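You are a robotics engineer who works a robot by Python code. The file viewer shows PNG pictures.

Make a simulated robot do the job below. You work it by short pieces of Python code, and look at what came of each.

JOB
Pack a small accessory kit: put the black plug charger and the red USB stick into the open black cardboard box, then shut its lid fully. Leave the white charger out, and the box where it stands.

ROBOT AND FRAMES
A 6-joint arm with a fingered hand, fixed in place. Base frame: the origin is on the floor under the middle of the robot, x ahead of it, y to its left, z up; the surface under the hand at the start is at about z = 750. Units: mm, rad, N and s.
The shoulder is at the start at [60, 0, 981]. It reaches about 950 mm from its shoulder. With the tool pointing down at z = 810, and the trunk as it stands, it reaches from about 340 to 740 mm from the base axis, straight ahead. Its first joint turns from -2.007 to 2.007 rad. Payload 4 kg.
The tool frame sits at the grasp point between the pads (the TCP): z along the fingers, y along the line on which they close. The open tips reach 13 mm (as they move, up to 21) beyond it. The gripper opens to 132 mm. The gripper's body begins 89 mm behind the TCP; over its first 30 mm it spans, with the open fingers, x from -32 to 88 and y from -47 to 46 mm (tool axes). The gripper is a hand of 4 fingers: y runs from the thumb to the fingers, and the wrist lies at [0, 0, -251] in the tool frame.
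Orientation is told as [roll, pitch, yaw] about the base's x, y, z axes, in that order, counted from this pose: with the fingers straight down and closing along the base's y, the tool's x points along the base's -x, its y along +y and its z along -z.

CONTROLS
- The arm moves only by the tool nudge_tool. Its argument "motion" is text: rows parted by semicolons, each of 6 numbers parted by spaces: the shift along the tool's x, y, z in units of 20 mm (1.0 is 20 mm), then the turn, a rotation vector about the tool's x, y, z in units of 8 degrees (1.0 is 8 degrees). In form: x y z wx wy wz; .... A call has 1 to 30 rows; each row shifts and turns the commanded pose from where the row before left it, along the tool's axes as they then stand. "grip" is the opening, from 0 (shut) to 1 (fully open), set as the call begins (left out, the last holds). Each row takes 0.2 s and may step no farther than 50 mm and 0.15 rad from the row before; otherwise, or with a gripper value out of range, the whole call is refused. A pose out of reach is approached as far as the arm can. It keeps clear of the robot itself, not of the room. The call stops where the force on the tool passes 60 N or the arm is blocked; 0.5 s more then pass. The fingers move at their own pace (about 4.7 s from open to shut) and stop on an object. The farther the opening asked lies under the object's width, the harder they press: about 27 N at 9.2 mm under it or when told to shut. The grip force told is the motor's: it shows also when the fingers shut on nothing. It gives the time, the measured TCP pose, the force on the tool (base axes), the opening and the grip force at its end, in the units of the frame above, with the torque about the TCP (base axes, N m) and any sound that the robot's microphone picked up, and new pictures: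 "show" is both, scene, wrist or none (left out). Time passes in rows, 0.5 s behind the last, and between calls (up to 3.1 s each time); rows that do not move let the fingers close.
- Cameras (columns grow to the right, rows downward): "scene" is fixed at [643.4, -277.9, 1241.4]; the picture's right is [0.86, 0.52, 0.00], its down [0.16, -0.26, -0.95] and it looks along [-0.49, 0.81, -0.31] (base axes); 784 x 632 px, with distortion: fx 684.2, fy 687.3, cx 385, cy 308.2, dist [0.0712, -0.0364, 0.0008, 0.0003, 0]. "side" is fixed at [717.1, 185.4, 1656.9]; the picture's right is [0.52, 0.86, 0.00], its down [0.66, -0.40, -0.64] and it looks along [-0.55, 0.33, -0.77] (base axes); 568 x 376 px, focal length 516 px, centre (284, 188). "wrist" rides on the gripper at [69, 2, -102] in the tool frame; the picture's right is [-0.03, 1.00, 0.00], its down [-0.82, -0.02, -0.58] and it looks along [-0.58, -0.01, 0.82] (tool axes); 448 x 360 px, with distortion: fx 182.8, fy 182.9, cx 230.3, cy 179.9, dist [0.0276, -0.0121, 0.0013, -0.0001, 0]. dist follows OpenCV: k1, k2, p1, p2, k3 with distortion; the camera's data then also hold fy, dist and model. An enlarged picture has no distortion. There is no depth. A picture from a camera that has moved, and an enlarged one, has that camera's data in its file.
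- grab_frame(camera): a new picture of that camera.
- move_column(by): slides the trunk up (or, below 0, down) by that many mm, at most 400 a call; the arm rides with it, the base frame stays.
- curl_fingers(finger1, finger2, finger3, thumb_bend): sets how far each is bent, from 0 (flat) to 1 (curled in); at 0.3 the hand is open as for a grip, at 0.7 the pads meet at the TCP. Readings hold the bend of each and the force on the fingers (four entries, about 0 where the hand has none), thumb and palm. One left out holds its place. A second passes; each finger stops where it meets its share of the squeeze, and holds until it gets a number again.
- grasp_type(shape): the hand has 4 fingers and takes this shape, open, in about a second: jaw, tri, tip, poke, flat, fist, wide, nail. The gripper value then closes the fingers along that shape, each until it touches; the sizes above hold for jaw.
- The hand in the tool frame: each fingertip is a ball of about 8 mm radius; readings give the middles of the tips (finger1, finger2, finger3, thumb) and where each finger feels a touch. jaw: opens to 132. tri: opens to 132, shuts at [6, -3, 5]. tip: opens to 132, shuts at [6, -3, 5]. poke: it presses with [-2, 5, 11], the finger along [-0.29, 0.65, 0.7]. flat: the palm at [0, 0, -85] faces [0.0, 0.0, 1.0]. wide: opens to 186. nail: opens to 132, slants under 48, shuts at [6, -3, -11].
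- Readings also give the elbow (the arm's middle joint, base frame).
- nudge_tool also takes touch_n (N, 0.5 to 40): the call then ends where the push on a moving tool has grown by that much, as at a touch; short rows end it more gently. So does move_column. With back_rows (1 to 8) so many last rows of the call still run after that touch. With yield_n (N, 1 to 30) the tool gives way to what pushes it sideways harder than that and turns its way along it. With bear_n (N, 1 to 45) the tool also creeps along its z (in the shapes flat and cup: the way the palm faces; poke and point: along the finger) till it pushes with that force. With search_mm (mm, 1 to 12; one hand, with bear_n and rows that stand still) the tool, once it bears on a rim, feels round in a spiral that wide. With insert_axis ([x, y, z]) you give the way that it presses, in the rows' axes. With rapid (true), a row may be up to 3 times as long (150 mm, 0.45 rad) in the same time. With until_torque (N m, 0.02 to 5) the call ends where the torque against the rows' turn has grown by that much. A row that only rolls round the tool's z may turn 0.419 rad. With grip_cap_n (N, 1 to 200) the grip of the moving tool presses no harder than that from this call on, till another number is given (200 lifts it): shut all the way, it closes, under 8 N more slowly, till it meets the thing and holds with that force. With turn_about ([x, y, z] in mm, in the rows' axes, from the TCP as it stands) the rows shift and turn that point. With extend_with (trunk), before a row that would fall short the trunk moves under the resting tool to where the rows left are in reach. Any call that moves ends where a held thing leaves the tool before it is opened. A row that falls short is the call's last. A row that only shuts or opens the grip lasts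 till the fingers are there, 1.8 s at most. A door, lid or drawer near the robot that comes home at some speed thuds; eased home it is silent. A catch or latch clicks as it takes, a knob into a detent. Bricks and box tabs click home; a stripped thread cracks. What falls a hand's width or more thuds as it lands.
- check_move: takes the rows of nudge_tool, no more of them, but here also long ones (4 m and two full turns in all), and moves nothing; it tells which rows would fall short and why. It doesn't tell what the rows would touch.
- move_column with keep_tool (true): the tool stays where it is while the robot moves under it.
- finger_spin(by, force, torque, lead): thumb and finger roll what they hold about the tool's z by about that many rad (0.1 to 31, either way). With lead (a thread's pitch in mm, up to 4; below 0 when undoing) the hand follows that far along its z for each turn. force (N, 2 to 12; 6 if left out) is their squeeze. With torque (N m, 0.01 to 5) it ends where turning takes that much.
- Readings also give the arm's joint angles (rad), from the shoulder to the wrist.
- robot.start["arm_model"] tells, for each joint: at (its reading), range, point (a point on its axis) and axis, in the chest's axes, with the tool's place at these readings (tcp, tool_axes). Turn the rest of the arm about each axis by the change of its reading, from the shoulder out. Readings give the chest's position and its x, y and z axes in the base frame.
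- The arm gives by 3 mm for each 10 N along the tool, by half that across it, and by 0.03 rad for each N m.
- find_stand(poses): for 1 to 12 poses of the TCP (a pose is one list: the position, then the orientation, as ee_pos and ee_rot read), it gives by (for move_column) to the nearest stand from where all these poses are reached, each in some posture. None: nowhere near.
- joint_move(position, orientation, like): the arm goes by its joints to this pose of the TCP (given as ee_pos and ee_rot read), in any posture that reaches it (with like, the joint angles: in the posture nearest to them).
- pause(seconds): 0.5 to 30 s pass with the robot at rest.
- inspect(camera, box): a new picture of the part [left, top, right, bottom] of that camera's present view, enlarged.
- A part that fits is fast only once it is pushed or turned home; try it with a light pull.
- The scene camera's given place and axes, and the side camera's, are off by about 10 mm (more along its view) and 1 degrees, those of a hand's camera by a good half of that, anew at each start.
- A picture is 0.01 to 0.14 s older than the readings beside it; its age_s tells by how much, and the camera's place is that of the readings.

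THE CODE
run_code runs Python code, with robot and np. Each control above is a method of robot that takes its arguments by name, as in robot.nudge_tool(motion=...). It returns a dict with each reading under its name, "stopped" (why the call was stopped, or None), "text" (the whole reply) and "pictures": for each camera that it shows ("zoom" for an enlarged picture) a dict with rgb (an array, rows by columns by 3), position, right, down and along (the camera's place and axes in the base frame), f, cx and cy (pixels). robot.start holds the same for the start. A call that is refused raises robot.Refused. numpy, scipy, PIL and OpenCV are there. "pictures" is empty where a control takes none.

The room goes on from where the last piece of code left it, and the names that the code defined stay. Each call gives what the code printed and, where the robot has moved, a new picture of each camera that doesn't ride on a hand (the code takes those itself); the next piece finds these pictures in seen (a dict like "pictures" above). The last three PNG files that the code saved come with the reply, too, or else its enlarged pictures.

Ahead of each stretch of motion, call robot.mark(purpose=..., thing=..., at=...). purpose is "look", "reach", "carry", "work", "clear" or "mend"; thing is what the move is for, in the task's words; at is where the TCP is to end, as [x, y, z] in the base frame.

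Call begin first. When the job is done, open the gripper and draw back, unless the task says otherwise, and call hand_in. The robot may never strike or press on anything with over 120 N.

Request:
begin()

```text
The code runs in /workdir/runs/start0.
t: 0.0
ee_pos: [-52.1, 480.0, 1079.2]
ee_rot: [0.001, 0.0, 0.0]
contact_force: [-0.7, -0.1, 0.2]
moment: [0.02, -0.01, -0.01]
gripper_width: 131.7
gripper_force: 0.2
shape: jaw
bend: [0.3, 0.3, 0.3, 0.3]
finger forces: [0.0, 0.0, 0.0, 0.1, 0.1, 0.1]
fingertips: [[17.9, 73.9, 5.2], [-18.1, 74.5, 4.6], [-18.0, -74.0, 4.5], [17.6, -74.2, 5.1]]
joint angles: [-1.801, 0.414, 0.0, 1.253, 0.0, 1.473, 0.23]
elbow: [13.6, 185.7, 1323.6]
trunk travel left (down, up): [-688.0, 302.0]
chest position: [-0.2, -1.2, 980.5]
chest axes: [[1.0, 0.0, 0.0], [0.0, 1.0, 0.0], [0.0, 0.0, 1.0]]
at 0 s; pictures: scene, side
```

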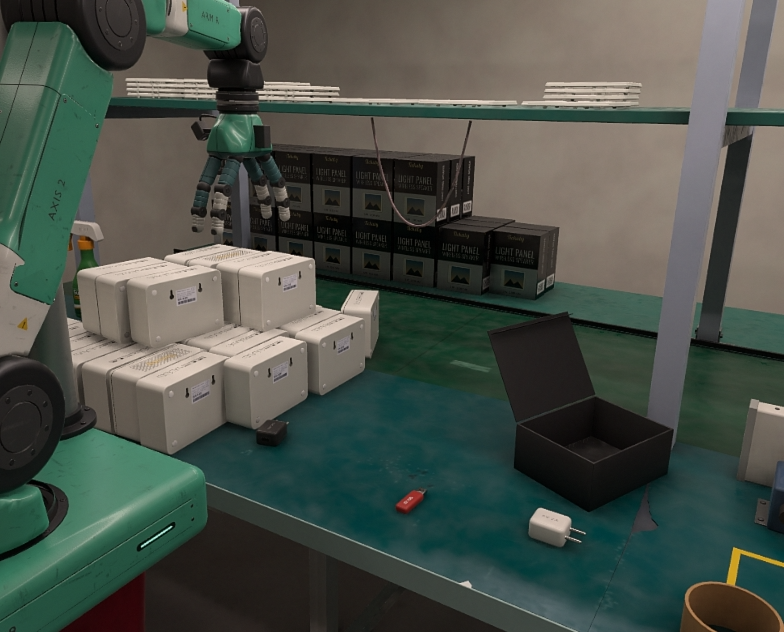

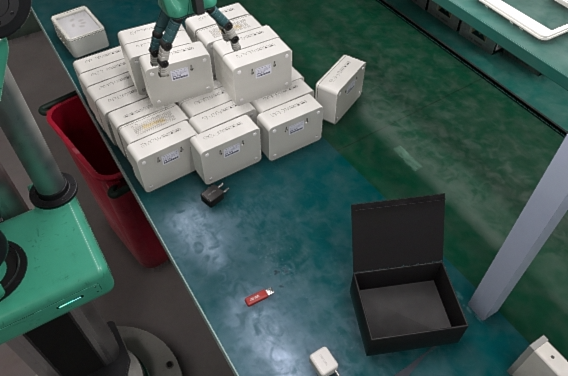

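```python
import json
from PIL import Image
print({k:v for k,v in robot.start.items() if k not in ('pictures','text')})
print(robot.start['pictures'].keys())
for k,p in robot.start['pictures'].items():
    print(k,{a:b for a,b in p.items() if a!='rgb'})
Z={}
def zoom(name,cam,box):
    r=robot.inspect(camera=cam,box=box)
    p=r['pictures']['zoom']; Z[name]=p
    Image.fromarray(p['rgb']).save(name+'.png')
    print(name,p['rgb'].shape,{a:b for a,b in p.items() if a!='rgb'})
    return p
zoom('sc_box','scene',[470,300,690,520])
zoom('sd_box','side',[320,180,500,370])
zoom('sc_ch','scene',[235,400,310,460])
```

```text
{'stopped': None, 't': 0.0, 'ee_pos': [-52.1, 480.0, 1079.2], 'ee_rot': [0.001, 0.0, 0.0], 'contact_force': [-0.7, -0.1, 0.2], 'moment': [0.02, -0.01, -0.01], 'gripper_width': 131.7, 'gripper_force': 0.2, 'shape': 'jaw', 'bend': [0.3, 0.3, 0.3, 0.3], 'finger forces': [0.0, 0.0, 0.0, 0.1, 0.1, 0.1], 'fingertips': [[17.9, 73.9, 5.2], [-18.1, 74.5, 4.6], [-18.0, -74.0, 4.5], [17.6, -74.2, 5.1]], 'joint angles': [-1.801, 0.414, 0.0, 1.253, 0.0, 1.473, 0.23], 'elbow': [13.6, 185.7, 1323.6], 'trunk travel left (down, up)': [-688.0, 302.0], 'chest position': [-0.2, -1.2, 980.5], 'chest axes': [[1.0, 0.0, 0.0], [0.0, 1.0, 0.0], [0.0, 0.0, 1.0]], 'arm_model': {'at': [-1.80083, 0.41434, 0.0, 1.25402, 0.0, 1.47323, 0.23003], 'range': [[-1.95477, 1.95477], [-0.31416, 2.70526], [0.0, 0.0], [0.03491, 2.56563], [-2.86234, 2.86234], [-2.00713, 2.00713], [-3.00197, 3.00197]], 'point': [[60.0, 0.0, -100.0], [60.0, 0.0, 0.0], [49.3, 45.8, 107.1], [16.5, 186.0, 341.8], [-6.2, 282.6, 369.6], [-52.5, 480.4, 349.7], [-52.5, 480.4, 279.7]], 'axis': [[0.0, 0.0, -1.0], [-0.9737, -0.2279, 0.0], [0.0, 0.0, 0.0], [-0.9737, -0.2279, 0.0], [-0.2268, 0.9691, -0.0974], [-0.9737, -0.2279,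 -0.0001], [0.0, 0.0, -1.0]], 'slides': [False, False, False, False, False, False, False], 'tcp': [-52.5, 480.4, 98.4], 'tool_axes': [[-1.0, 0.0, 0.0], [0.0, 1.0, 0.0], [0.0, 0.0, -1.0]]}}
dict_keys(['scene', 'wrist', 'side'])
scene {'position': array([ 643.4, -277.9, 1241.4]), 'right': array([0.8555, 0.5178, 0.    ]), 'down': array([ 0.16  , -0.2643, -0.9511]), 'along': array([-0.4924,  0.8137, -0.3089]), 'f': 684.2, 'cx': 385.0, 'cy': 308.2, 'fy': 687.3, 'dist': array([ 0.0712, -0.0364,  0.0008,  0.0003,  0.    ]), 'model': 'radial', 'age_s': 0.124}
wrist {'position': array([-122.1,  480.4, 1180.4]), 'right': array([ 2.640e-02,  9.997e-01, -7.000e-04]), 'down': array([ 0.8161, -0.0212,  0.5774]), 'along': array([ 0.5772, -0.0158, -0.8164]), 'f': 182.8, 'cx': 230.3, 'cy': 179.9, 'fy': 182.9, 'dist': array([ 0.0276, -0.0121,  0.0013, -0.0001,  0.    ]), 'model': 'radial', 'age_s': 0.038}
side {'position': array([ 717.1,  185.4, 1656.9]), 'right': array([0.5183, 0.8552, 0.    ]), 'down': array([ 0.6569, -0.3982, -0.6402]), 'along': array([-0.5475,  0.3319, -0.7682]), 'f': 516.5, 'cx': 284.0, 'cy': 188.0, 'age_s': 0.09}
sc_box (636, 784, 3) {'position': array([ 643.4, -277.9, 1241.4]), 'right': array([0.8555, 0.5178, 0.    ]), 'down': array([ 0.16  , -0.2643, -0.9511]), 'along': array([-0.4924,  0.8137, -0.3089]), 'f': 2003.9, 'cx': -172.6, 'cy': 23.7, 'age_s': 0.124}
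sd_box (376, 568, 3) {'position': array([ 717.1,  185.4, 1656.9]), 'right': array([0.5183, 0.8552, 0.    ]), 'down': array([ 0.6569, -0.3982, -0.6402]), 'along': array([-0.5475,  0.3319, -0.7682]), 'f': 1022.2, 'cx': 34.7, 'cy': 15.8, 'age_s': 0.09}
sc_ch (636, 784, 3) {'position': array([ 643.4, -277.9, 1241.4]), 'right': array([0.8555, 0.5178, 0.    ]), 'down': array([ 0.16  , -0.2643, -0.9511]), 'along': array([-0.4924,  0.8137, -0.3089]), 'f': 7184.5, 'cx': 1567.9, 'cy': -949.3, 'age_s': 0.124}
at 0 s; pictures: sc_box.png, sd_box.png, sc_ch.png
```

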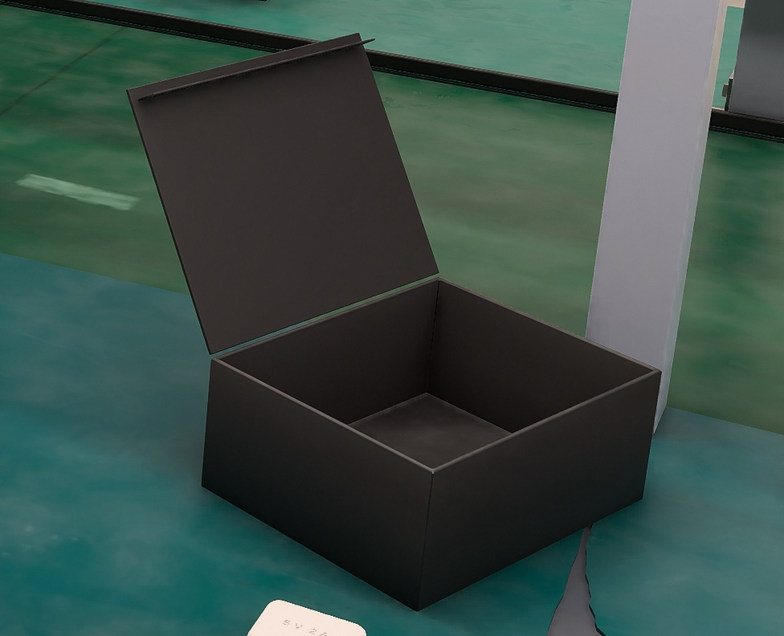

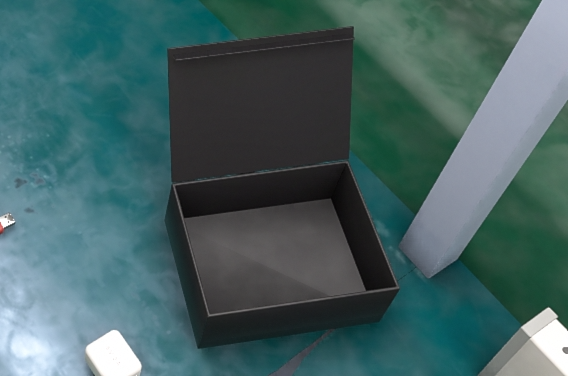

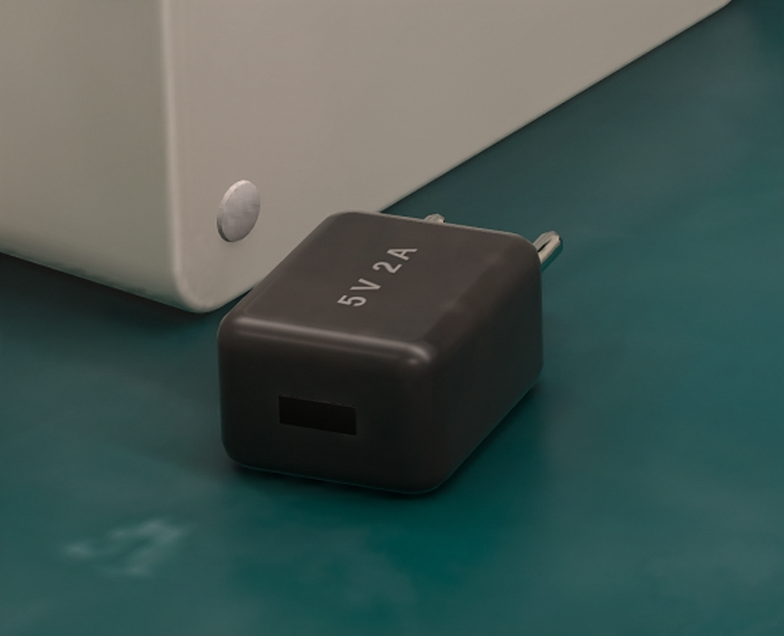

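```python
zoom('sd_ch','side',[170,165,260,225])
zoom('sd_usb','side',[215,267,305,327])
zoom('sc_usb','scene',[370,470,450,534])
```

```text
sd_ch (376, 568, 3) {'position': array([ 717.1,  185.4, 1656.9]), 'right': array([0.5183, 0.8552, 0.    ]), 'down': array([ 0.6569, -0.3982, -0.6402]), 'along': array([-0.5475,  0.3319, -0.7682]), 'f': 3236.9, 'cx': 716.4, 'cy': 144.1, 'age_s': 0.09}
sd_usb (376, 568, 3) {'position': array([ 717.1,  185.4, 1656.9]), 'right': array([0.5183, 0.8552, 0.    ]), 'down': array([ 0.6569, -0.3982, -0.6402]), 'along': array([-0.5475,  0.3319, -0.7682]), 'f': 3236.9, 'cx': 434.4, 'cy': -495.1, 'age_s': 0.09}
sc_usb (636, 784, 3) {'position': array([ 643.4, -277.9, 1241.4]), 'right': array([0.8555, 0.5178, 0.    ]), 'down': array([ 0.16  , -0.2643, -0.9511]), 'along': array([-0.4924,  0.8137, -0.3089]), 'f': 6734.6, 'cx': 147.2, 'cy': -1568.3, 'age_s': 0.124}
at 0 s; pictures: sd_ch.png, sd_usb.png, sc_usb.png
```

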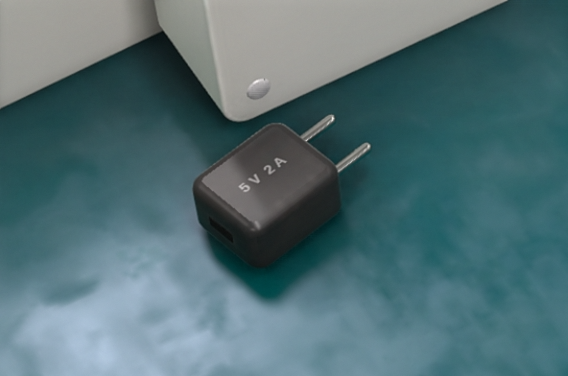

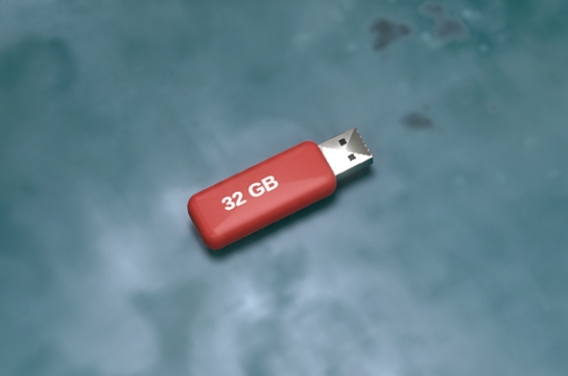

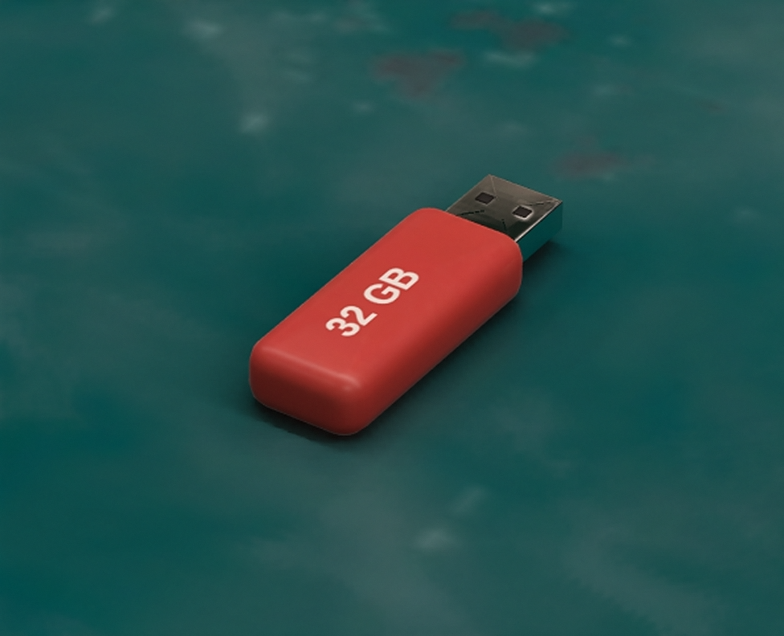

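```python
zoom('sc_hand','scene',[160,100,320,250])
zoom('sd_hand','side',[130,0,270,95])
Image.fromarray(robot.start['pictures']['wrist']['rgb']).resize((896,720),Image.LANCZOS).save('w0.png')
```

```text
sc_hand (636, 784, 3) {'position': array([ 643.4, -277.9, 1241.4]), 'right': array([0.8555, 0.5178, 0.    ]), 'down': array([ 0.16  , -0.2643, -0.9511]), 'along': array([-0.4924,  0.8137, -0.3089]), 'f': 2932.4, 'cx': 1009.1, 'cy': 883.0, 'age_s': 0.124}
sd_hand (376, 568, 3) {'position': array([ 717.1,  185.4, 1656.9]), 'right': array([0.5183, 0.8552, 0.    ]), 'down': array([ 0.6569, -0.3982, -0.6402]), 'along': array([-0.5475,  0.3319, -0.7682]), 'f': 2044.4, 'cx': 616.5, 'cy': 744.1, 'age_s': 0.09}
at 0 s; pictures: sc_hand.png, sd_hand.png, w0.png
```

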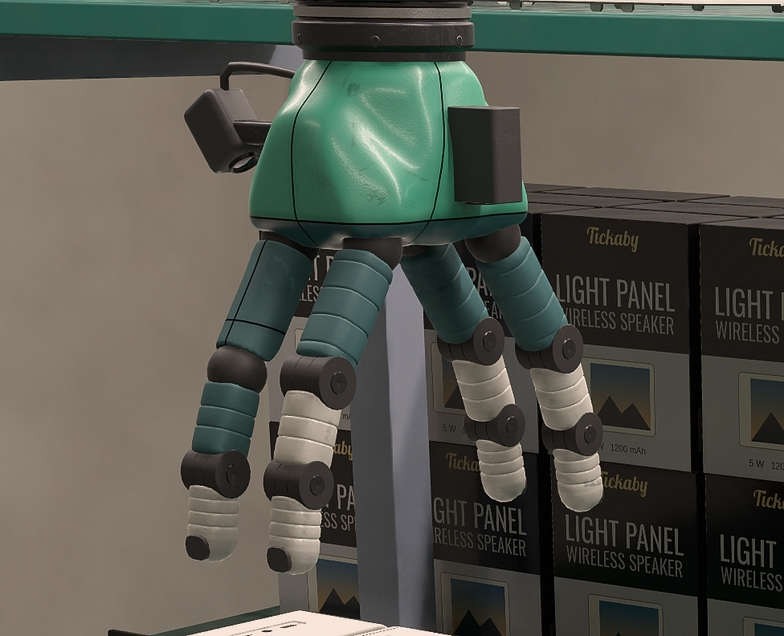

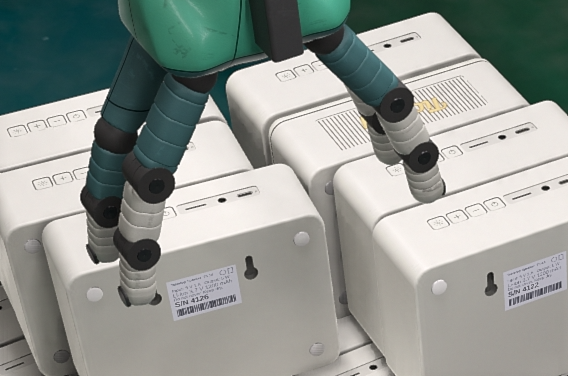

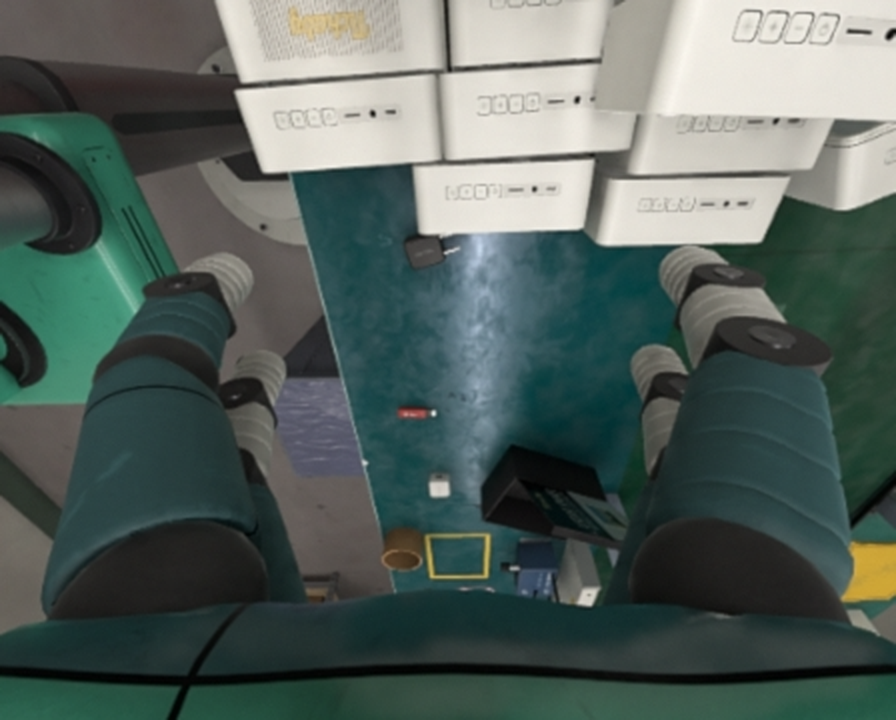

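```python
from scipy.spatial.transform import Rotation as Rot
from scipy.optimize import least_squares
import cv2
np.set_printoptions(precision=1,suppress=True,linewidth=150)
R0=np.diag([-1.,1,-1])
def Rof(rpy): return Rot.from_euler('xyz',rpy).as_matrix()@R0
def rpyof(R): return Rot.from_matrix(R@R0.T).as_euler('xyz')
def camR(p):
    M=np.array([p['right'],p['down'],p['along']]).T
    u,s,vt=np.linalg.svd(M); return u@vt
def norm_uv(p,uv):
    K=np.array([[p['f'],0,p['cx']],[0,p.get('fy',p['f']),p['cy']],[0,0,1]])
    d=p.get('dist',None)
    return cv2.undistortPoints(np.array([[uv]],float),K,None if d is None else np.array(d,float))[0,0]
Z['w0']=robot.start['pictures']['wrist']
def camof(n): return 'scene' if n.startswith('sc') else 'side' if n.startswith('sd') else 'wrist'
OBS={
'b_hn':[('sc_box',212,357),('sd_box',173,184)],
'b_hf':[('sc_box',440,278),('sd_box',348,161)],
'b_ff':[('sc_box',661,371),('sd_box',399,288)],
'b_fn':[('sc_box',433,473),('sd_box',208,317)],
'g_hn':[('sc_box',202,485),('sd_box',165,220)],
'g_fn':[('sc_box',417,610),('sd_box',198,348)],
'g_ff':[('sc_box',643,497),('sd_box',380,320)],
'l_n':[('sc_box',127,90),('sd_box',167,49)],
'l_f':[('sc_box',359,34),('sd_box',353,27)],
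'u_c1':[('sc_usb',491,175),('sd_usb',356,128)],
'u_c2':[('sc_usb',563,201),('sd_usb',373,156)],
'u_h1':[('sc_usb',485,198),('sd_usb',342,142)],
'u_h2':[('sc_usb',523,212),('sd_usb',352,157)],
'u_txt':[('sc_usb',373,301),('sd_usb',250,193)],
'st1':[('sc_usb',590,162),('sd_usb',416,120)],
'c_p1':[('sc_ch',437,220),('sd_ch',331,118)],
'c_p2':[('sc_ch',553,238),('sd_ch',367,147)],
'c_txt':[('sc_ch',378,276),('sd_ch',263,175)],
'screw':[('sc_ch',238,210),('sd_ch',258,88)],
}
s=robot.start
def tipsW(s): return np.array(s['ee_pos'])+np.array(s['fingertips'])@Rof(s['ee_rot']).T
T=tipsW(s)
KNOWN=[(T[3],'sc_hand',212,537),(T[2],'sc_hand',294,549),(T[0],'sc_hand',503,480),(T[1],'sc_hand',580,489),
(T[2],'sd_hand',139,288),(T[3],'sd_hand',104,246),(T[1],'sd_hand',428,187)]
CI={'scene':0,'side':1,'wrist':2}
CORR=np.zeros((3,6))
def campose(n,C=None):
    C=CORR if C is None else C
    p=Z[n]; c=C[CI[camof(n)]]; R=camR(p)
    return np.array(p['position'])+R@c[:3], R@Rot.from_rotvec(c[3:]).as_matrix()
def ray(n,u,v,C=None):
    o,R=campose(n,C); d=R@np.r_[norm_uv(Z[n],(u,v)),1]; return o,d/np.linalg.norm(d)
def tri(obs,C=None):
    A=np.zeros((3,3));b=np.zeros(3)
    for n,u,v in obs:
        o,d=ray(n,u,v,C);M=np.eye(3)-np.outer(d,d);A+=M;b+=M@o
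    return np.linalg.solve(A,b)
def onz(n,u,v,z):
    o,d=ray(n,u,v); return o+d*(z-o[2])/d[2]
def proj(n,P):
    o,R=campose(n);p=Z[n];q=(np.atleast_2d(P)-o)@R
    K=np.array([[p['f'],0,p['cx']],[0,p.get('fy',p['f']),p['cy']],[0,0,1]])
    return cv2.projectPoints(q,np.zeros(3),np.zeros(3),K,np.array(p.get('dist',np.zeros(5)),float))[0][:,0]
GROUND=['g_hn','g_fn','g_ff','st1']
VERT=[('b_hn','g_hn'),('b_fn','g_fn'),('b_ff','g_ff')]
LEVEL=[['b_hn','b_hf','b_ff','b_fn']]
ZT=[750,5]
def BA():
    global CORR,PTS
    names=list(OBS)
    nu={(n,u,v):norm_uv(Z[n],(u,v)) for k in names for n,u,v in OBS[k]}
    nu.update({(n,u,v):norm_uv(Z[n],(u,v)) for _,n,u,v in KNOWN})
    x0=np.r_[CORR.ravel(),750,np.concatenate([tri(OBS[k]) for k in names])]
    def res(x):
        C=x[:18].reshape(3,6);zt=x[18];P=dict(zip(names,x[19:].reshape(-1,3)));r=[]
        cp={n:campose(n,C) for n in set(k[0] for k in nu)}
        def e(X,n,u,v):
            o,R=cp[n];q=(X-o)@R;return q[:2]-nu[(n,u,v)]*q[2]
        for k in names:
            for n,u,v in OBS[k]: r+=list(e(P[k],n,u,v)/0.7)
        for X,n,u,v in KNOWN: r+=list(e(X,n,u,v)/1.2)
        for i,sc in enumerate([1,1,.55]):
            r+=list(C[i,:3]/(np.array([7,7,12])*sc))+list(C[i,3:]/(0.012*sc))
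        for k in GROUND: r.append((P[k][2]-zt)/0.7)
        for a,b in VERT: r+=list((P[a]-P[b])[:2]/0.7)
        for L in LEVEL:
            m=np.mean([P[k][2] for k in L]); r+=[(P[k][2]-m)/0.5 for k in L]
        r.append((zt-ZT[0])/ZT[1])
        return np.array(r)
    so=least_squares(res,x0,x_scale='jac')
    CORR=so.x[:18].reshape(3,6);PTS=dict(zip(names,so.x[19:].reshape(-1,3)))
    print('cost',so.cost,'n',len(so.fun)-len(x0),'table',so.x[18]);print(np.c_[CORR[:,:3],np.degrees(CORR[:,3:])])
    for k in names: print(k,PTS[k])
BA()
zoom('w0_a','wrist',[185,100,265,160])
zoom('w0_b','wrist',[180,190,330,290])
```

```text
cost 8.723045508992366 n 47 table 751.3110357441142
[[  2.8  -6.5 -16.1   1.    0.4  -0.7]
 [  2.7   0.5  11.    0.1   0.6   0.5]
 [  0.    0.   -0.    0.    0.   -0. ]]
b_hn [366.1 562.5 819.7]
b_hf [434.1 718.4 819.6]
b_ff [552.8 667.1 819.4]
b_fn [485.8 509.9 819.5]
g_hn [366.1 562.3 751.2]
g_fn [485.7 510.  751.4]
g_ff [553.1 667.6 751.4]
l_n [303.5 587.8 937.4]
l_f [371.5 745.5 937.1]
u_c1 [281.8 435.6 757. ]
u_c2 [293.  435.  757.1]
u_h1 [284.  429.3 757.6]
u_h2 [289.9 429.3 757.3]
u_txt [285.2 396.  759.9]
st1 [286.9 454.5 751.3]
c_p1 [  3.2 475.2 764. ]
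c_p2 [ 22.  479.8 764. ]
c_txt [ 22.4 439.4 774.8]
screw [-21.8 458.9 765.8]
w0_a (358, 448, 3) {'position': array([-122.1,  480.4, 1180.4]), 'right': array([ 0.,  1., -0.]), 'down': array([ 0.8, -0. ,  0.6]), 'along': array([ 0.6, -0. , -0.8]), 'f': 1024.6, 'cx': 253.4, 'cy': 457.9, 'age_s': 0.038}
w0_b (358, 448, 3) {'position': array([-122.1,  480.4, 1180.4]), 'right': array([ 0.,  1., -0.]), 'down': array([ 0.8, -0. ,  0.6]), 'along': array([ 0.6, -0. , -0.8]), 'f': 548.8, 'cx': 150.6, 'cy': 0.7, 'age_s': 0.038}
at 0 s; pictures: w0_a.png, w0_b.png
```

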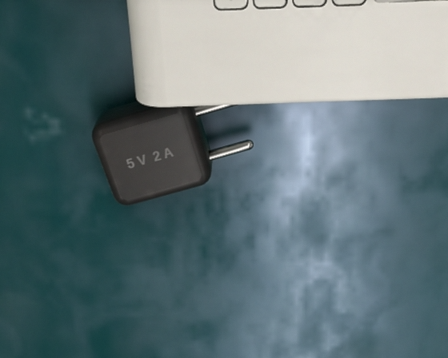

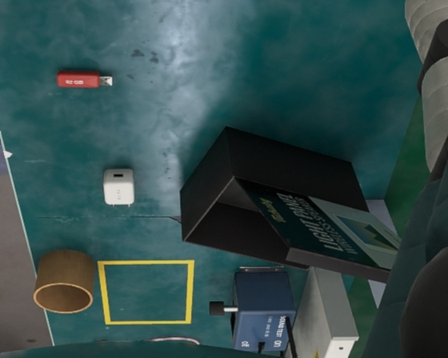

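```python
OBS['c_p2'].append(('w0_a',250,145)); OBS['c_txt'].append(('w0_a',150,158))
OBS['u_txt'].append(('w0_b',75,82)); OBS['g_hn'].append(('w0_b',226,126)); OBS['g_fn'].append(('w0_b',180,191)); OBS['b_fn'].append(('w0_b',183,241))
BA()
zoom('sc_stack','scene',[110,230,400,465])
zoom('sd_stack','side',[110,20,380,200])
zoom('sc_post','scene',[480,0,784,460])
```

```text
cost 10.92190934428944 n 59 table 751.3343759416695
[[  1.7  -7.3 -16.3   1.    0.5  -0.7]
 [  1.5   2.   11.3   0.2   0.7   0.6]
 [  2.6   3.5   1.3  -0.1   0.4  -0. ]]
b_hn [366.1 561.4 819.8]
b_hf [434.3 717.1 819.5]
b_ff [552.9 665.7 819.4]
b_fn [485.7 508.8 819.5]
g_hn [366.1 561.1 751.2]
g_fn [485.6 508.9 751.5]
g_ff [553.1 666.1 751.4]
l_n [303.6 587.  937.2]
l_f [371.7 744.6 936.7]
u_c1 [281.4 435.  756.9]
u_c2 [292.6 434.4 756.9]
u_h1 [283.7 428.7 757.4]
u_h2 [289.6 428.7 757.2]
u_txt [284.5 395.8 759.3]
st1 [286.7 453.8 751.3]
c_p1 [  2.5 475.5 763.5]
c_p2 [ 20.9 480.2 763.2]
c_txt [ 21.5 439.7 774.2]
screw [-22.6 459.2 765.3]
sc_stack (636, 784, 3) {'position': array([ 643.4, -277.9, 1241.4]), 'right': array([0.9, 0.5, 0. ]), 'down': array([ 0.2, -0.3, -1. ]), 'along': array([-0.5,  0.8, -0.3]), 'f': 1866.3, 'cx': 742.7, 'cy': 212.1, 'age_s': 0.124}
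sd_stack (376, 568, 3) {'position': array([ 717.1,  185.4, 1656.9]), 'right': array([0.5, 0.9, 0. ]), 'down': array([ 0.7, -0.4, -0.6]), 'along': array([-0.5,  0.3, -0.8]), 'f': 1079.0, 'cx': 365.5, 'cy': 350.9, 'age_s': 0.09}
sc_post (636, 784, 3) {'position': array([ 643.4, -277.9, 1241.4]), 'right': array([0.9, 0.5, 0. ]), 'down': array([ 0.2, -0.3, -1. ]), 'along': array([-0.5,  0.8, -0.3]), 'f': 960.3, 'cx': 232.9, 'cy': 425.2, 'age_s': 0.124}
at 0 s; pictures: sc_stack.png, sd_stack.png, sc_post.png
```

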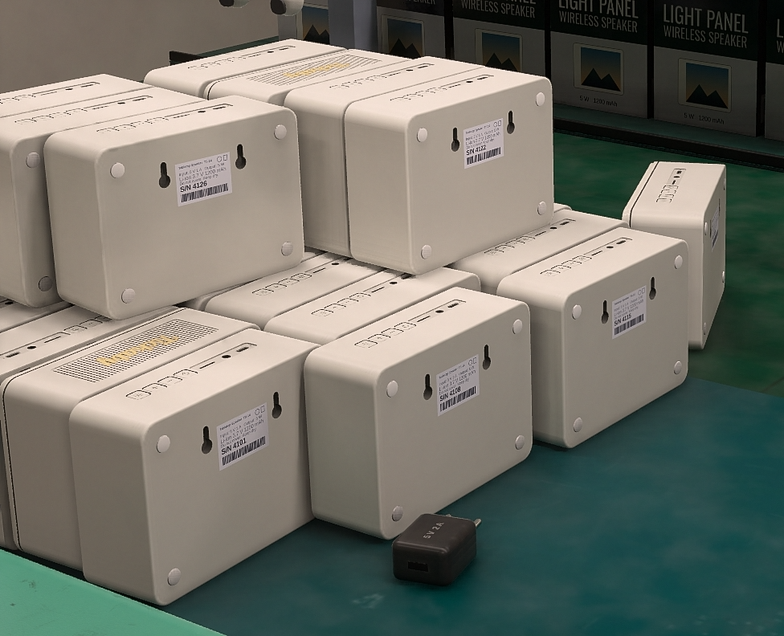

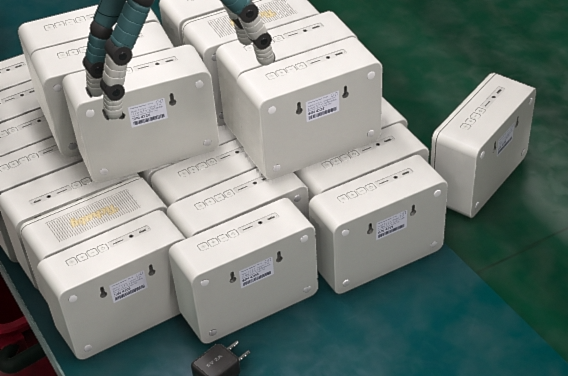

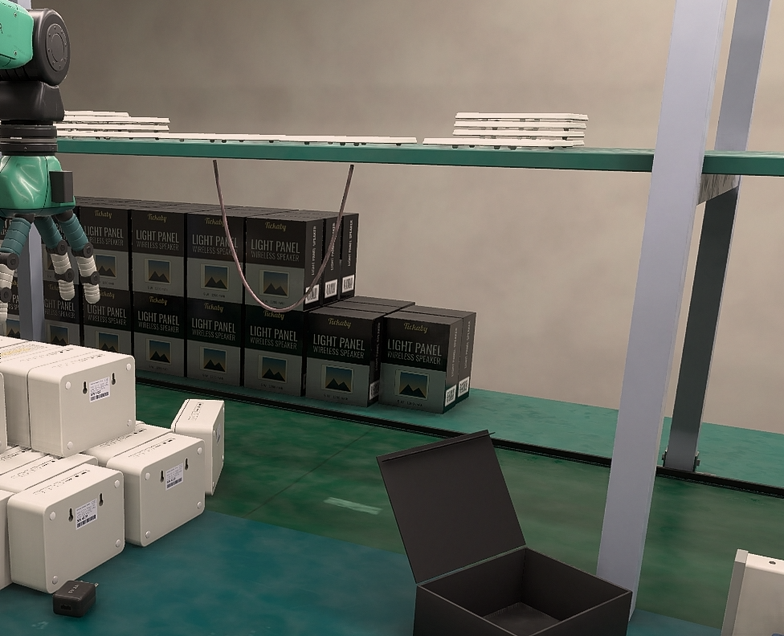

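```python
OBS.update({
's1':[('sc_stack',392,389),('sd_stack',198,292)],
's2':[('sc_stack',518,327),('sd_stack',305,242)],
's3':[('sc_stack',520,442),('sd_stack',307,290)],
's4':[('sc_stack',163,443),('sd_stack',72,298)],
's5':[('sc_stack',118,170),('sd_stack',79,114)],
's6':[('sc_stack',281,131),('sd_stack',200,84)],
's7':[('sc_stack',422,135),('sd_stack',272,110)],
's8':[('sc_stack',541,100),('sd_stack',370,75)],
's9':[('sc_stack',577,312),('sd_stack',342,228)],
's10':[('sc_stack',679,262),('sd_stack',437,193)],
})
BA()
print('charger top')
for uv in [(190,180),(277,120),(340,166),(252,233)]: print(onz('sd_ch',*uv,773))
for uv in [(94,124),(193,104),(210,180),(118,204)]: print('w',onz('w0_a',*uv,773))
print('usb top')
for uv in [(186,198),(312,139),(337,184),(209,243)]: print(onz('sd_usb',*uv,758))
print('post')
for uv in [(399,246),(428,279),(458,259)]: print(onz('sd_box',*uv,751))
Z['sc0']=robot.start['pictures']['scene'];Z['sd0']=robot.start['pictures']['side']
print('white ch',tri([('sc0',550,517),('sd0',323,358)]))
for uv in [(150,226),(239,375)]: print('edge',onz('sd0',*uv,751))
for z in (1180,1220,1260):
    print('shelf',onz('sd0',568,88,z),onz('sd0',448,8,z))
for y in (750,800,850):
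  for uv in [(215,158),(352,163),(280,308),(640,165)]:
    o,d=ray('sc_post',*uv);print(y,uv,o+d*(y-o[1])/d[1])
```

```text
cost 62.81007027227886 n 69 table 751.8558965578301
[[  2.5  -7.  -14.8   1.    0.4  -0.6]
 [ -0.1   0.9  14.6   0.2   0.8   0.6]
 [  2.7   3.2   1.5  -0.1   0.3   0. ]]
b_hn [365.1 560.6 820.1]
b_hf [433.2 715.7 819.9]
b_ff [551.5 664.2 819.8]
b_fn [484.4 508.  819.9]
g_hn [365.  560.3 751.7]
g_fn [484.2 508.1 752. ]
g_ff [551.7 664.6 751.9]
l_n [303.  586.1 937.5]
l_f [370.9 743.1 936.9]
u_c1 [280.5 434.7 757.4]
u_c2 [291.7 434.1 757.5]
u_h1 [282.8 428.4 757.9]
u_h2 [288.7 428.4 757.7]
u_txt [283.6 395.6 759.8]
st1 [285.8 453.5 751.8]
c_p1 [  2.1 475.4 763.9]
c_p2 [ 20.5 480.  763.7]
c_txt [ 21.1 439.7 774.7]
screw [-23.  459.2 765.7]
s1 [ -8.7 444.7 851.1]
s2 [-20.6 575.3 844.3]
s3 [-23.  576.4 766.4]
s4 [-72.9 335.6 844.7]
s5 [-192.6  419.6  958.3]
s6 [-186.8  549.   951.8]
s7 [-108.1  592.5  951.3]
s8 [-103.6  710.2  951.7]
s9 [-12.2 619.6 844.8]
s10 [ -8.3 737.8 844.3]
charger top
[  8.9 417.6 773. ]
[  0.4 455.9 773. ]
[ 30.9 464.8 773. ]
[ 41.4 425.2 773. ]
w [  7.4 418.5 773. ]
w [  0.6 458.1 773. ]
w [ 31.4 463.3 773. ]
w [ 40.6 424.7 773. ]
usb top
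[273.7 378.5 758. ]
[276.8 421.1 758. ]
[294.  419.7 758. ]
[290.5 377.  758. ]
post
[506.9 734.5 751. ]
[546.1 732.9 751. ]
[546.7 772.3 751. ]
white ch [454.9 433.7 776.4]
edge [ 14.8 293.9 751. ]
edge [393.1 300.2 751. ]
shelf [ 437.   835.2 1180. ] [ 194.5  838.2 1180. ]
shelf [ 460.4  779.7 1220. ] [ 238.8  782.4 1220. ]
shelf [ 483.9  724.2 1260. ] [ 283.1  726.6 1260. ]
750 (215, 158) [   4.1  750.  1222. ]
750 (352, 163) [ 187.3  750.  1220.8]
750 (280, 308) [ 100.   750.  1046.2]
750 (640, 165) [ 493.1  750.  1226.9]
800 (215, 158) [ -27.1  800.  1220.5]
800 (352, 163) [ 164.9  800.  1219.3]
800 (280, 308) [  73.3  800.  1036.3]
800 (640, 165) [ 485.5  800.  1225.6]
850 (215, 158) [ -58.3  850.  1219. ]
850 (352, 163) [ 142.5  850.  1217.7]
850 (280, 308) [  46.7  850.  1026.3]
850 (640, 165) [ 477.8  850.  1224.4]
at 0 s; pictures: none, as the robot has not moved
```

```python
del OBS['s1'],OBS['s5']
BA()
from scipy.spatial.transform import Slerp
from scipy.interpolate import CubicSpline, PchipInterpolator
ST={'r':robot.start}
def Rtool(az,lean,side=0):
    # az: azimuth (deg) of tool x; lean: fingers point outward along az by that many degrees
    R=Rot.from_euler('z',az-180,degrees=True).as_matrix()@R0
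    return R@Rot.from_euler('y',lean,degrees=True).as_matrix()@Rot.from_euler('x',side,degrees=True).as_matrix()
def cur(): 
    r=ST['r']; return np.array(r['ee_pos']),Rof(r['ee_rot'])
def rows_of(poses,start=None):
    p,R=start or cur(); out=[]
    for q,S in poses:
        d=R.T@(q-p)/20; w=np.degrees(Rot.from_matrix(R.T@S).as_rotvec())/8
        out.append(' '.join('%.4f'%v for v in np.r_[d,w])); p,R=q,S
    return '; '.join(out)
def rep(r):
    ST['r']=r
    print(r['text'])
    return r
print(np.round(Rtool(103.5,20),2).tolist())
for nm,p,R in [('ch20',[20,441,767],Rtool(103.5,20)),('ch25',[20,441,767],Rtool(103.5,25)),('pre',[35,410,880],Rtool(103.5,20)),('box',[470,635,768],Rtool(66.4,20)),('boxhi',[455,600,880],Rtool(66.4,20)),('usb',[284,399,750],Rtool(85.6,0)),('box2',[447,582,756],Rtool(66.4,8))]:
    r=robot.check_move(motion=rows_of([(np.array(p,float),R)])); print(nm,r['text'])
```

```text
cost 34.911345519044616 n 67 table 751.9368087721833
[[  1.7  -6.4 -15.6   1.    0.5  -0.7]
 [  1.8   1.   12.6   0.2   0.7   0.6]
 [  2.2   3.7   1.8  -0.1   0.3  -0. ]]
b_hn [365.9 560.4 820.3]
b_hf [434.1 715.7 820. ]
b_ff [552.4 664.2 819.9]
b_fn [485.3 507.9 820. ]
g_hn [365.9 560.  751.8]
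g_fn [485.1 507.9 752.1]
g_ff [552.6 664.6 752. ]
l_n [303.5 586.3 937.4]
l_f [371.7 743.2 937.1]
u_c1 [281.3 434.3 757.5]
u_c2 [292.5 433.7 757.5]
u_h1 [283.5 428.  758. ]
u_h2 [289.4 428.  757.8]
u_txt [284.4 395.2 759.9]
st1 [286.6 453.1 751.9]
c_p1 [  2.9 474.8 764.2]
c_p2 [ 21.2 479.5 763.9]
c_txt [ 21.8 439.2 774.8]
screw [-22.2 458.5 766. ]
s2 [-20.  574.9 844.5]
s3 [-22.2 575.8 766.8]
s4 [-72.3 335.  844.9]
s6 [-186.5  548.8  951.9]
s7 [-107.8  592.4  951.4]
s8 [-103.1  710.   951.9]
s9 [-11.5 619.2 845.1]
s10 [ -7.5 737.4 844.6]
[[-0.22, 0.97, -0.08], [0.91, 0.23, 0.33], [0.34, 0.0, -0.94]]
ch20 would fall short: row 1 (row 1: the arm can't take that pose from this posture; short by 17.0 mm and 0.07 rad; another posture of the arm reaches the last pose; with extend_with the robot looks for a place from which the rows are in reach)
fingertips at the last pose, as now bent (base frame): [[87.0, 477.0, 769.0], [95.0, 444.0, 757.0], [-49.0, 409.0, 757.0], [-57.0, 442.0, 769.0]]
ch25 every row is in reach
fingertips at the last pose, as now bent (base frame): [[87.0, 476.0, 771.0], [95.0, 445.0, 755.0], [-49.0, 410.0, 755.0], [-57.0, 442.0, 771.0]]
pre every row is in reach
fingertips at the last pose, as now bent (base frame): [[102.0, 446.0, 882.0], [110.0, 413.0, 870.0], [-34.0, 378.0, 870.0], [-42.0, 411.0, 882.0]]
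box every row is in reach
fingertips at the last pose, as now bent (base frame): [[545.0, 623.0, 770.0], [531.0, 592.0, 758.0], [396.0, 651.0, 757.0], [409.0, 682.0, 770.0]]
boxhi every row is in reach
fingertips at the last pose, as now bent (base frame): [[530.0, 588.0, 882.0], [516.0, 557.0, 870.0], [381.0, 616.0, 870.0], [394.0, 647.0, 882.0]]
usb every row is in reach
fingertips at the last pose, as now bent (base frame): [[359.0, 411.0, 746.0], [356.0, 376.0, 746.0], [208.0, 387.0, 746.0], [211.0, 423.0, 746.0]]
box2 every row is in reach
fingertips at the last pose, as now bent (base frame): [[522.0, 569.0, 754.0], [508.0, 537.0, 749.0], [372.0, 596.0, 749.0], [386.0, 629.0, 754.0]]
at 0 s; pictures: scene, side
```

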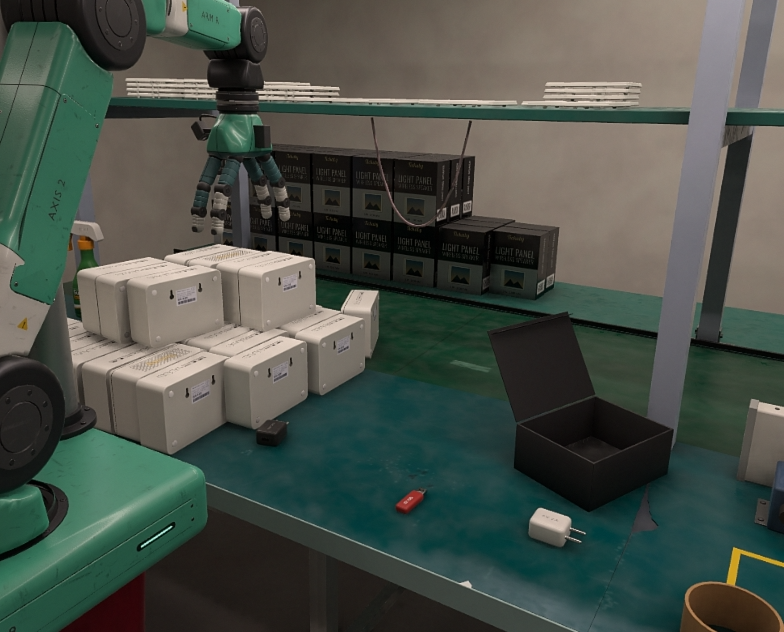

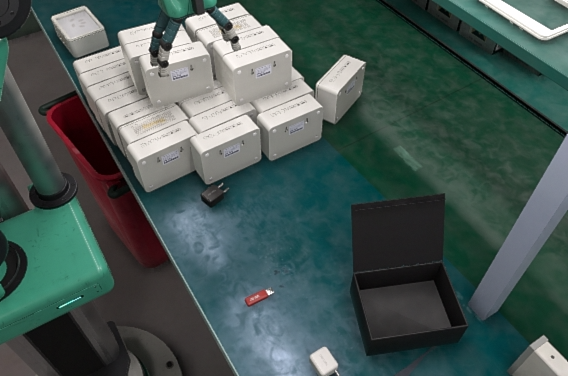

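```python
AM=robot.start['arm_model']
def fk(q,chest_z):
    p=np.array(AM['tcp'],float);R=np.array(AM['tool_axes'],float).T
    for i in range(6,-1,-1):
        a=np.array(AM['axis'][i]);
        if not a.any(): continue
        M=Rot.from_rotvec(a/np.linalg.norm(a)*(q[i]-AM['at'][i])).as_matrix();o=np.array(AM['point'][i])
        p=o+M@(p-o);R=M@R
    return p+np.array([-0.2,-1.2,chest_z]),R
IDX=[0,1,3,4,5,6]
def ik(p,R,cz,q0=None):
    q0=np.array(AM['at'] if q0 is None else q0,float)
    lo=np.array(AM['range'])[IDX,0];hi=np.array(AM['range'])[IDX,1]
    def f(x):
        q=np.zeros(7);q[IDX]=x;a,B=fk(q,cz)
        return np.r_[(a-p)/200,Rot.from_matrix(B@R.T).as_rotvec()]
    s=least_squares(f,np.clip(q0[IDX],lo+1e-4,hi-1e-4),bounds=(lo,hi));q=np.zeros(7);q[IDX]=s.x
    return q,np.linalg.norm(s.fun)*200
for cz in (980,880,850,820):
    print(cz)
    for nm,p,R in [('ch20',[20,441,767],Rtool(103.5,20)),('pre',[38,410,880],Rtool(103.5,20)),('box',[465,625,768],Rtool(66.4,20)),('boxhi',[455,600,870],Rtool(66.4,20)),('usb',[284,399,750],Rtool(85.6,0)),('box2',[445,578,750],Rtool(66.4,10)),('box2hi',[440,570,850],Rtool(66.4,10)),('lidtop',[385,605,945],Rtool(66.4,20)),('lidend',[505,585,833],Rtool(66.4,20))]:
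        q,e=ik(np.array(p,float),R,cz,[-1.3,.8,0,1.2,0,1,1.3]);print('  ',nm,np.round(q,2).tolist(),round(e,1))
def path(wps,v=36,w=0.125,start=None,n=None,acc=0.25):
    # smooth path through waypoints [(p,R)...]; eased at both ends
    p0,Rs=start or cur()
    P=np.array([p0]+[np.array(a,float) for a,_ in wps]);RR=[Rs]+[b for _,b in wps]
    rv=np.array([Rot.from_matrix(Rs.T@b).as_rotvec() for b in RR])
    seg=[max(np.linalg.norm(P[i+1]-P[i])/v,Rot.from_matrix(RR[i].T@RR[i+1]).magnitude()/w,1e-3) for i in range(len(P)-1)]
    t=np.r_[0,np.cumsum(seg)]
    fp=PchipInterpolator(t,P);fr=PchipInterpolator(t,rv)
    N=n or max(2,int(np.ceil(t[-1]/(1-acc))))
    while True:
        u=np.linspace(0,1,2001);vel=np.minimum(1,np.minimum(u,1-u)/acc);s=np.cumsum(vel);s=(s-s[0])/(s[-1]-s[0])
        ss=np.interp(np.arange(1,N+1)/N,u,s)*t[-1]
        out=[(fp(x),Rs@Rot.from_rotvec(fr(x)).as_matrix()) for x in ss]
        al=[(p0,Rs)]+out
        if max(np.linalg.norm(al[i+1][0]-al[i][0]) for i in range(N))<48 and max(Rot.from_matrix(al[i][1].T@al[i+1][1]).magnitude() for i in range(N))<0.145: return out
        N+=1
```

```text
980
   ch20 [-1.63, 0.59, 0.0, 2.3, -0.62, -0.11, 2.01] 0.0
   pre [-1.58, 0.25, 0.0, 2.32, 0.33, 0.25, 1.04] 0.0
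   box [-0.98, 1.17, 0.0, 0.84, 0.09, 0.79, 1.34] 0.0
   boxhi [-0.97, 0.96, 0.0, 0.96, 0.09, 0.88, 1.34] 0.0
   usb [-1.06, 0.72, 0.0, 1.93, -0.0, 0.49, 1.14] 0.0
   box2 [-0.97, 1.15, 0.0, 0.92, 0.04, 0.91, 1.36] 0.0
   box2hi [-0.97, 1.0, 0.0, 0.91, 0.04, 1.07, 1.37] 0.0
   lidtop [-1.07, 0.79, 0.0, 1.06, 0.04, 0.95, 1.46] 0.0
   lidend [-0.89, 1.06, 0.0, 0.86, 0.12, 0.88, 1.24] 0.0
880
   ch20 [-1.63, 0.34, 0.0, 2.23, 0.26, 0.24, 1.14] 0.0
   pre [-1.58, 0.07, 0.0, 2.14, 0.14, 0.59, 1.24] 0.0
   box [-0.98, 1.07, 0.0, 0.72, 0.07, 1.01, 1.36] 0.0
   boxhi [-0.97, 0.92, 0.0, 0.71, 0.07, 1.17, 1.36] 0.0
   usb [-1.06, 0.53, 0.0, 1.87, -0.0, 0.74, 1.14] 0.0
   box2 [-0.97, 1.04, 0.0, 0.82, 0.04, 1.11, 1.37] 0.0
   box2hi [-0.97, 0.97, 0.0, 0.64, 0.03, 1.36, 1.38] 0.0
   lidtop [-1.07, 0.8, 0.0, 0.71, 0.03, 1.28, 1.48] 0.0
   lidend [-0.89, 1.02, 0.0, 0.63, 0.1, 1.16, 1.28] 0.0
850
   ch20 [-1.63, 0.28, 0.0, 2.19, 0.19, 0.33, 1.22] 0.0
   pre [-1.58, 0.04, 0.0, 2.07, 0.12, 0.69, 1.26] 0.0
   box [-0.98, 1.06, 0.0, 0.64, 0.07, 1.1, 1.37] 0.0
   boxhi [-0.97, 0.95, 0.0, 0.55, 0.07, 1.3, 1.37] 0.0
   usb [-1.06, 0.48, 0.0, 1.84, -0.0, 0.82, 1.14] 0.0
   box2 [-0.97, 1.02, 0.0, 0.76, 0.03, 1.19, 1.37] 0.0
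   box2hi [-0.97, 1.0, 0.0, 0.46, 0.03, 1.51, 1.38] 0.0
   lidtop [-1.07, 0.85, 0.0, 0.5, 0.03, 1.44, 1.48] 0.0
   lidend [-0.89, 1.04, 0.0, 0.47, 0.09, 1.29, 1.29] 0.0
820
   ch20 [-1.63, 0.22, 0.0, 2.14, 0.15, 0.43, 1.27] 0.0
   pre [-1.58, 0.01, 0.0, 2.0, 0.11, 0.8, 1.28] 0.0
   box [-0.98, 1.07, 0.0, 0.52, 0.07, 1.21, 1.37] 0.0
   boxhi [-0.97, 1.05, 0.0, 0.22, 0.07, 1.52, 1.39] 1.5
   usb [-1.06, 0.44, 0.0, 1.8, -0.0, 0.91, 1.14] 0.0
   box2 [-0.97, 1.01, 0.0, 0.68, 0.03, 1.28, 1.38] 0.0
   box2hi [-0.97, 1.07, 0.0, 0.22, 0.03, 1.67, 1.39] 4.1
   lidtop [-1.07, 0.93, 0.0, 0.22, 0.03, 1.62, 1.49] 5.2
   lidend [-0.89, 1.11, 0.0, 0.22, 0.09, 1.46, 1.31] 3.0
at 0 s; pictures: none, as the robot has not moved
```

```python
robot.mark(purpose='reach',thing='black plug charger',at=[21,436,768])
r=rep(robot.grasp_type(shape='tri'))
```

```text
t: 0.9
ee_pos: [-52.0, 480.0, 1079.2]
ee_rot: [0.001, 0.0, 0.0]
contact_force: [-0.7, 0.3, 0.5]
moment: [0.0, 0.0, -0.03]
gripper_width: 131.7
gripper_force: 0.1
shape: tri
bend: [0.3, 0.3, 0.3, 0.3]
finger forces: [0.0, 0.0, 0.0, 0.1, 0.0, 0.0]
fingertips: [[17.9, 73.9, 5.2], [-18.1, 74.5, 4.6], [-18.0, -74.0, 4.5], [17.6, -74.2, 5.1]]
joint angles: [-1.801, 0.414, 0.0, 1.253, 0.0, 1.473, 0.23]
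elbow: [13.6, 185.7, 1323.6]
trunk travel left (down, up): [-688.0, 302.0]
chest position: [-0.2, -1.2, 980.5]
chest axes: [[1.0, 0.0, 0.0], [0.0, 1.0, 0.0], [0.0, 0.0, 1.0]]
at 1 s; pictures: scene, side
```

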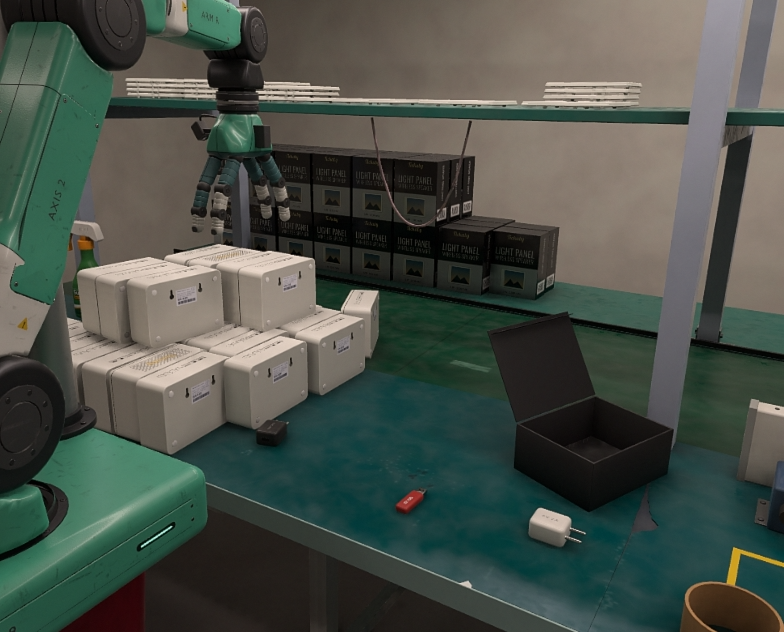

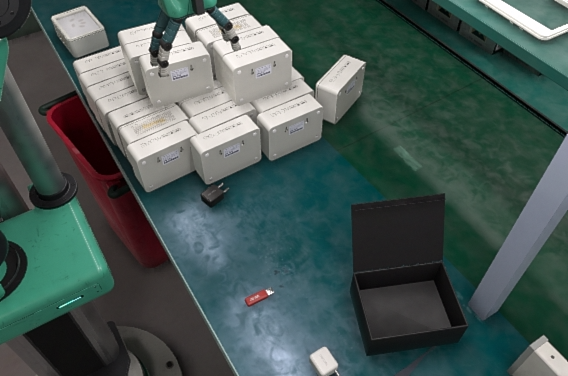

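```python
RC=Rtool(103.5,20)
ps=path([([36,412,990],RC)],w=0.115)
m=rows_of(ps);print(len(ps),robot.check_move(motion=m)['text'])
robot.mark(purpose='reach',thing='black plug charger',at=[36,412,990])
r=rep(robot.nudge_tool(motion=m,grip=50/132,show='wrist'))
Z['w1']=r['pictures']['wrist'];Image.fromarray(Z['w1']['rgb']).resize((896,720),Image.LANCZOS).save('w1.png')
c=proj('sc0',cur()[0]+[0,-15,50])[0];zoom('sc_h1','scene',[c[0]-100,c[1]-90,c[0]+100,c[1]+70])
c=proj('sd0',cur()[0]+[0,-15,50])[0];zoom('sd_h1','side',[c[0]-90,c[1]-60,c[0]+90,c[1]+60])
```

```text
16 every row is in reach
fingertips at the last pose, as now bent (base frame): [[103.0, 448.0, 992.0], [111.0, 415.0, 980.0], [-33.0, 380.0, 980.0], [-41.0, 413.0, 992.0]]
t: 4.6
ee_pos: [34.3, 412.0, 990.6]
ee_rot: [0.003, 0.346, -1.333]
contact_force: [0.2, 0.2, 0.0]
moment: [0.04, -0.01, 0.0]
gripper_width: 49.6
gripper_force: 0.1
shape: tri
bend: [0.55, 0.55, 0.55, 0.55]
finger forces: [0.0, 0.1, 0.1, 0.0, 0.1, 0.1]
fingertips: [[18.6, 32.6, 5.1], [-18.5, 32.5, 5.1], [-18.7, -32.8, 5.6], [17.7, -33.6, 4.8]]
joint angles: [-1.587, 0.063, 0.0, 2.117, 0.126, 0.628, 1.26]
elbow: [60.3, 63.0, 1369.7]
joints allow a turn about the tool's z of: [1.745, -4.189]
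trunk travel left (down, up): [-688.0, 302.0]
chest position: [-0.2, -1.2, 980.5]
chest axes: [[1.0, 0.0, 0.0], [0.0, 1.0, 0.0], [0.0, 0.0, 1.0]]
sc_h1 (636, 784, 3) {'position': array([ 643.4, -277.9, 1241.4]), 'right': array([0.9, 0.5, 0. ]), 'down': array([ 0.2, -0.3, -1. ]), 'along': array([-0.5,  0.8, -0.3]), 'f': 2704.8, 'cx': 915.6, 'cy': 542.4, 'age_s': 0.118}
sd_h1 (376, 568, 3) {'position': array([ 717.1,  185.4, 1656.9]), 'right': array([0.5, 0.9, 0. ]), 'down': array([ 0.7, -0.4, -0.6]), 'along': array([-0.5,  0.3, -0.8]), 'f': 1618.4, 'cx': 618.3, 'cy': 429.6, 'age_s': 0.084}
at 5 s; pictures: scene, side, w1.png, sc_h1.png, sd_h1.png
```

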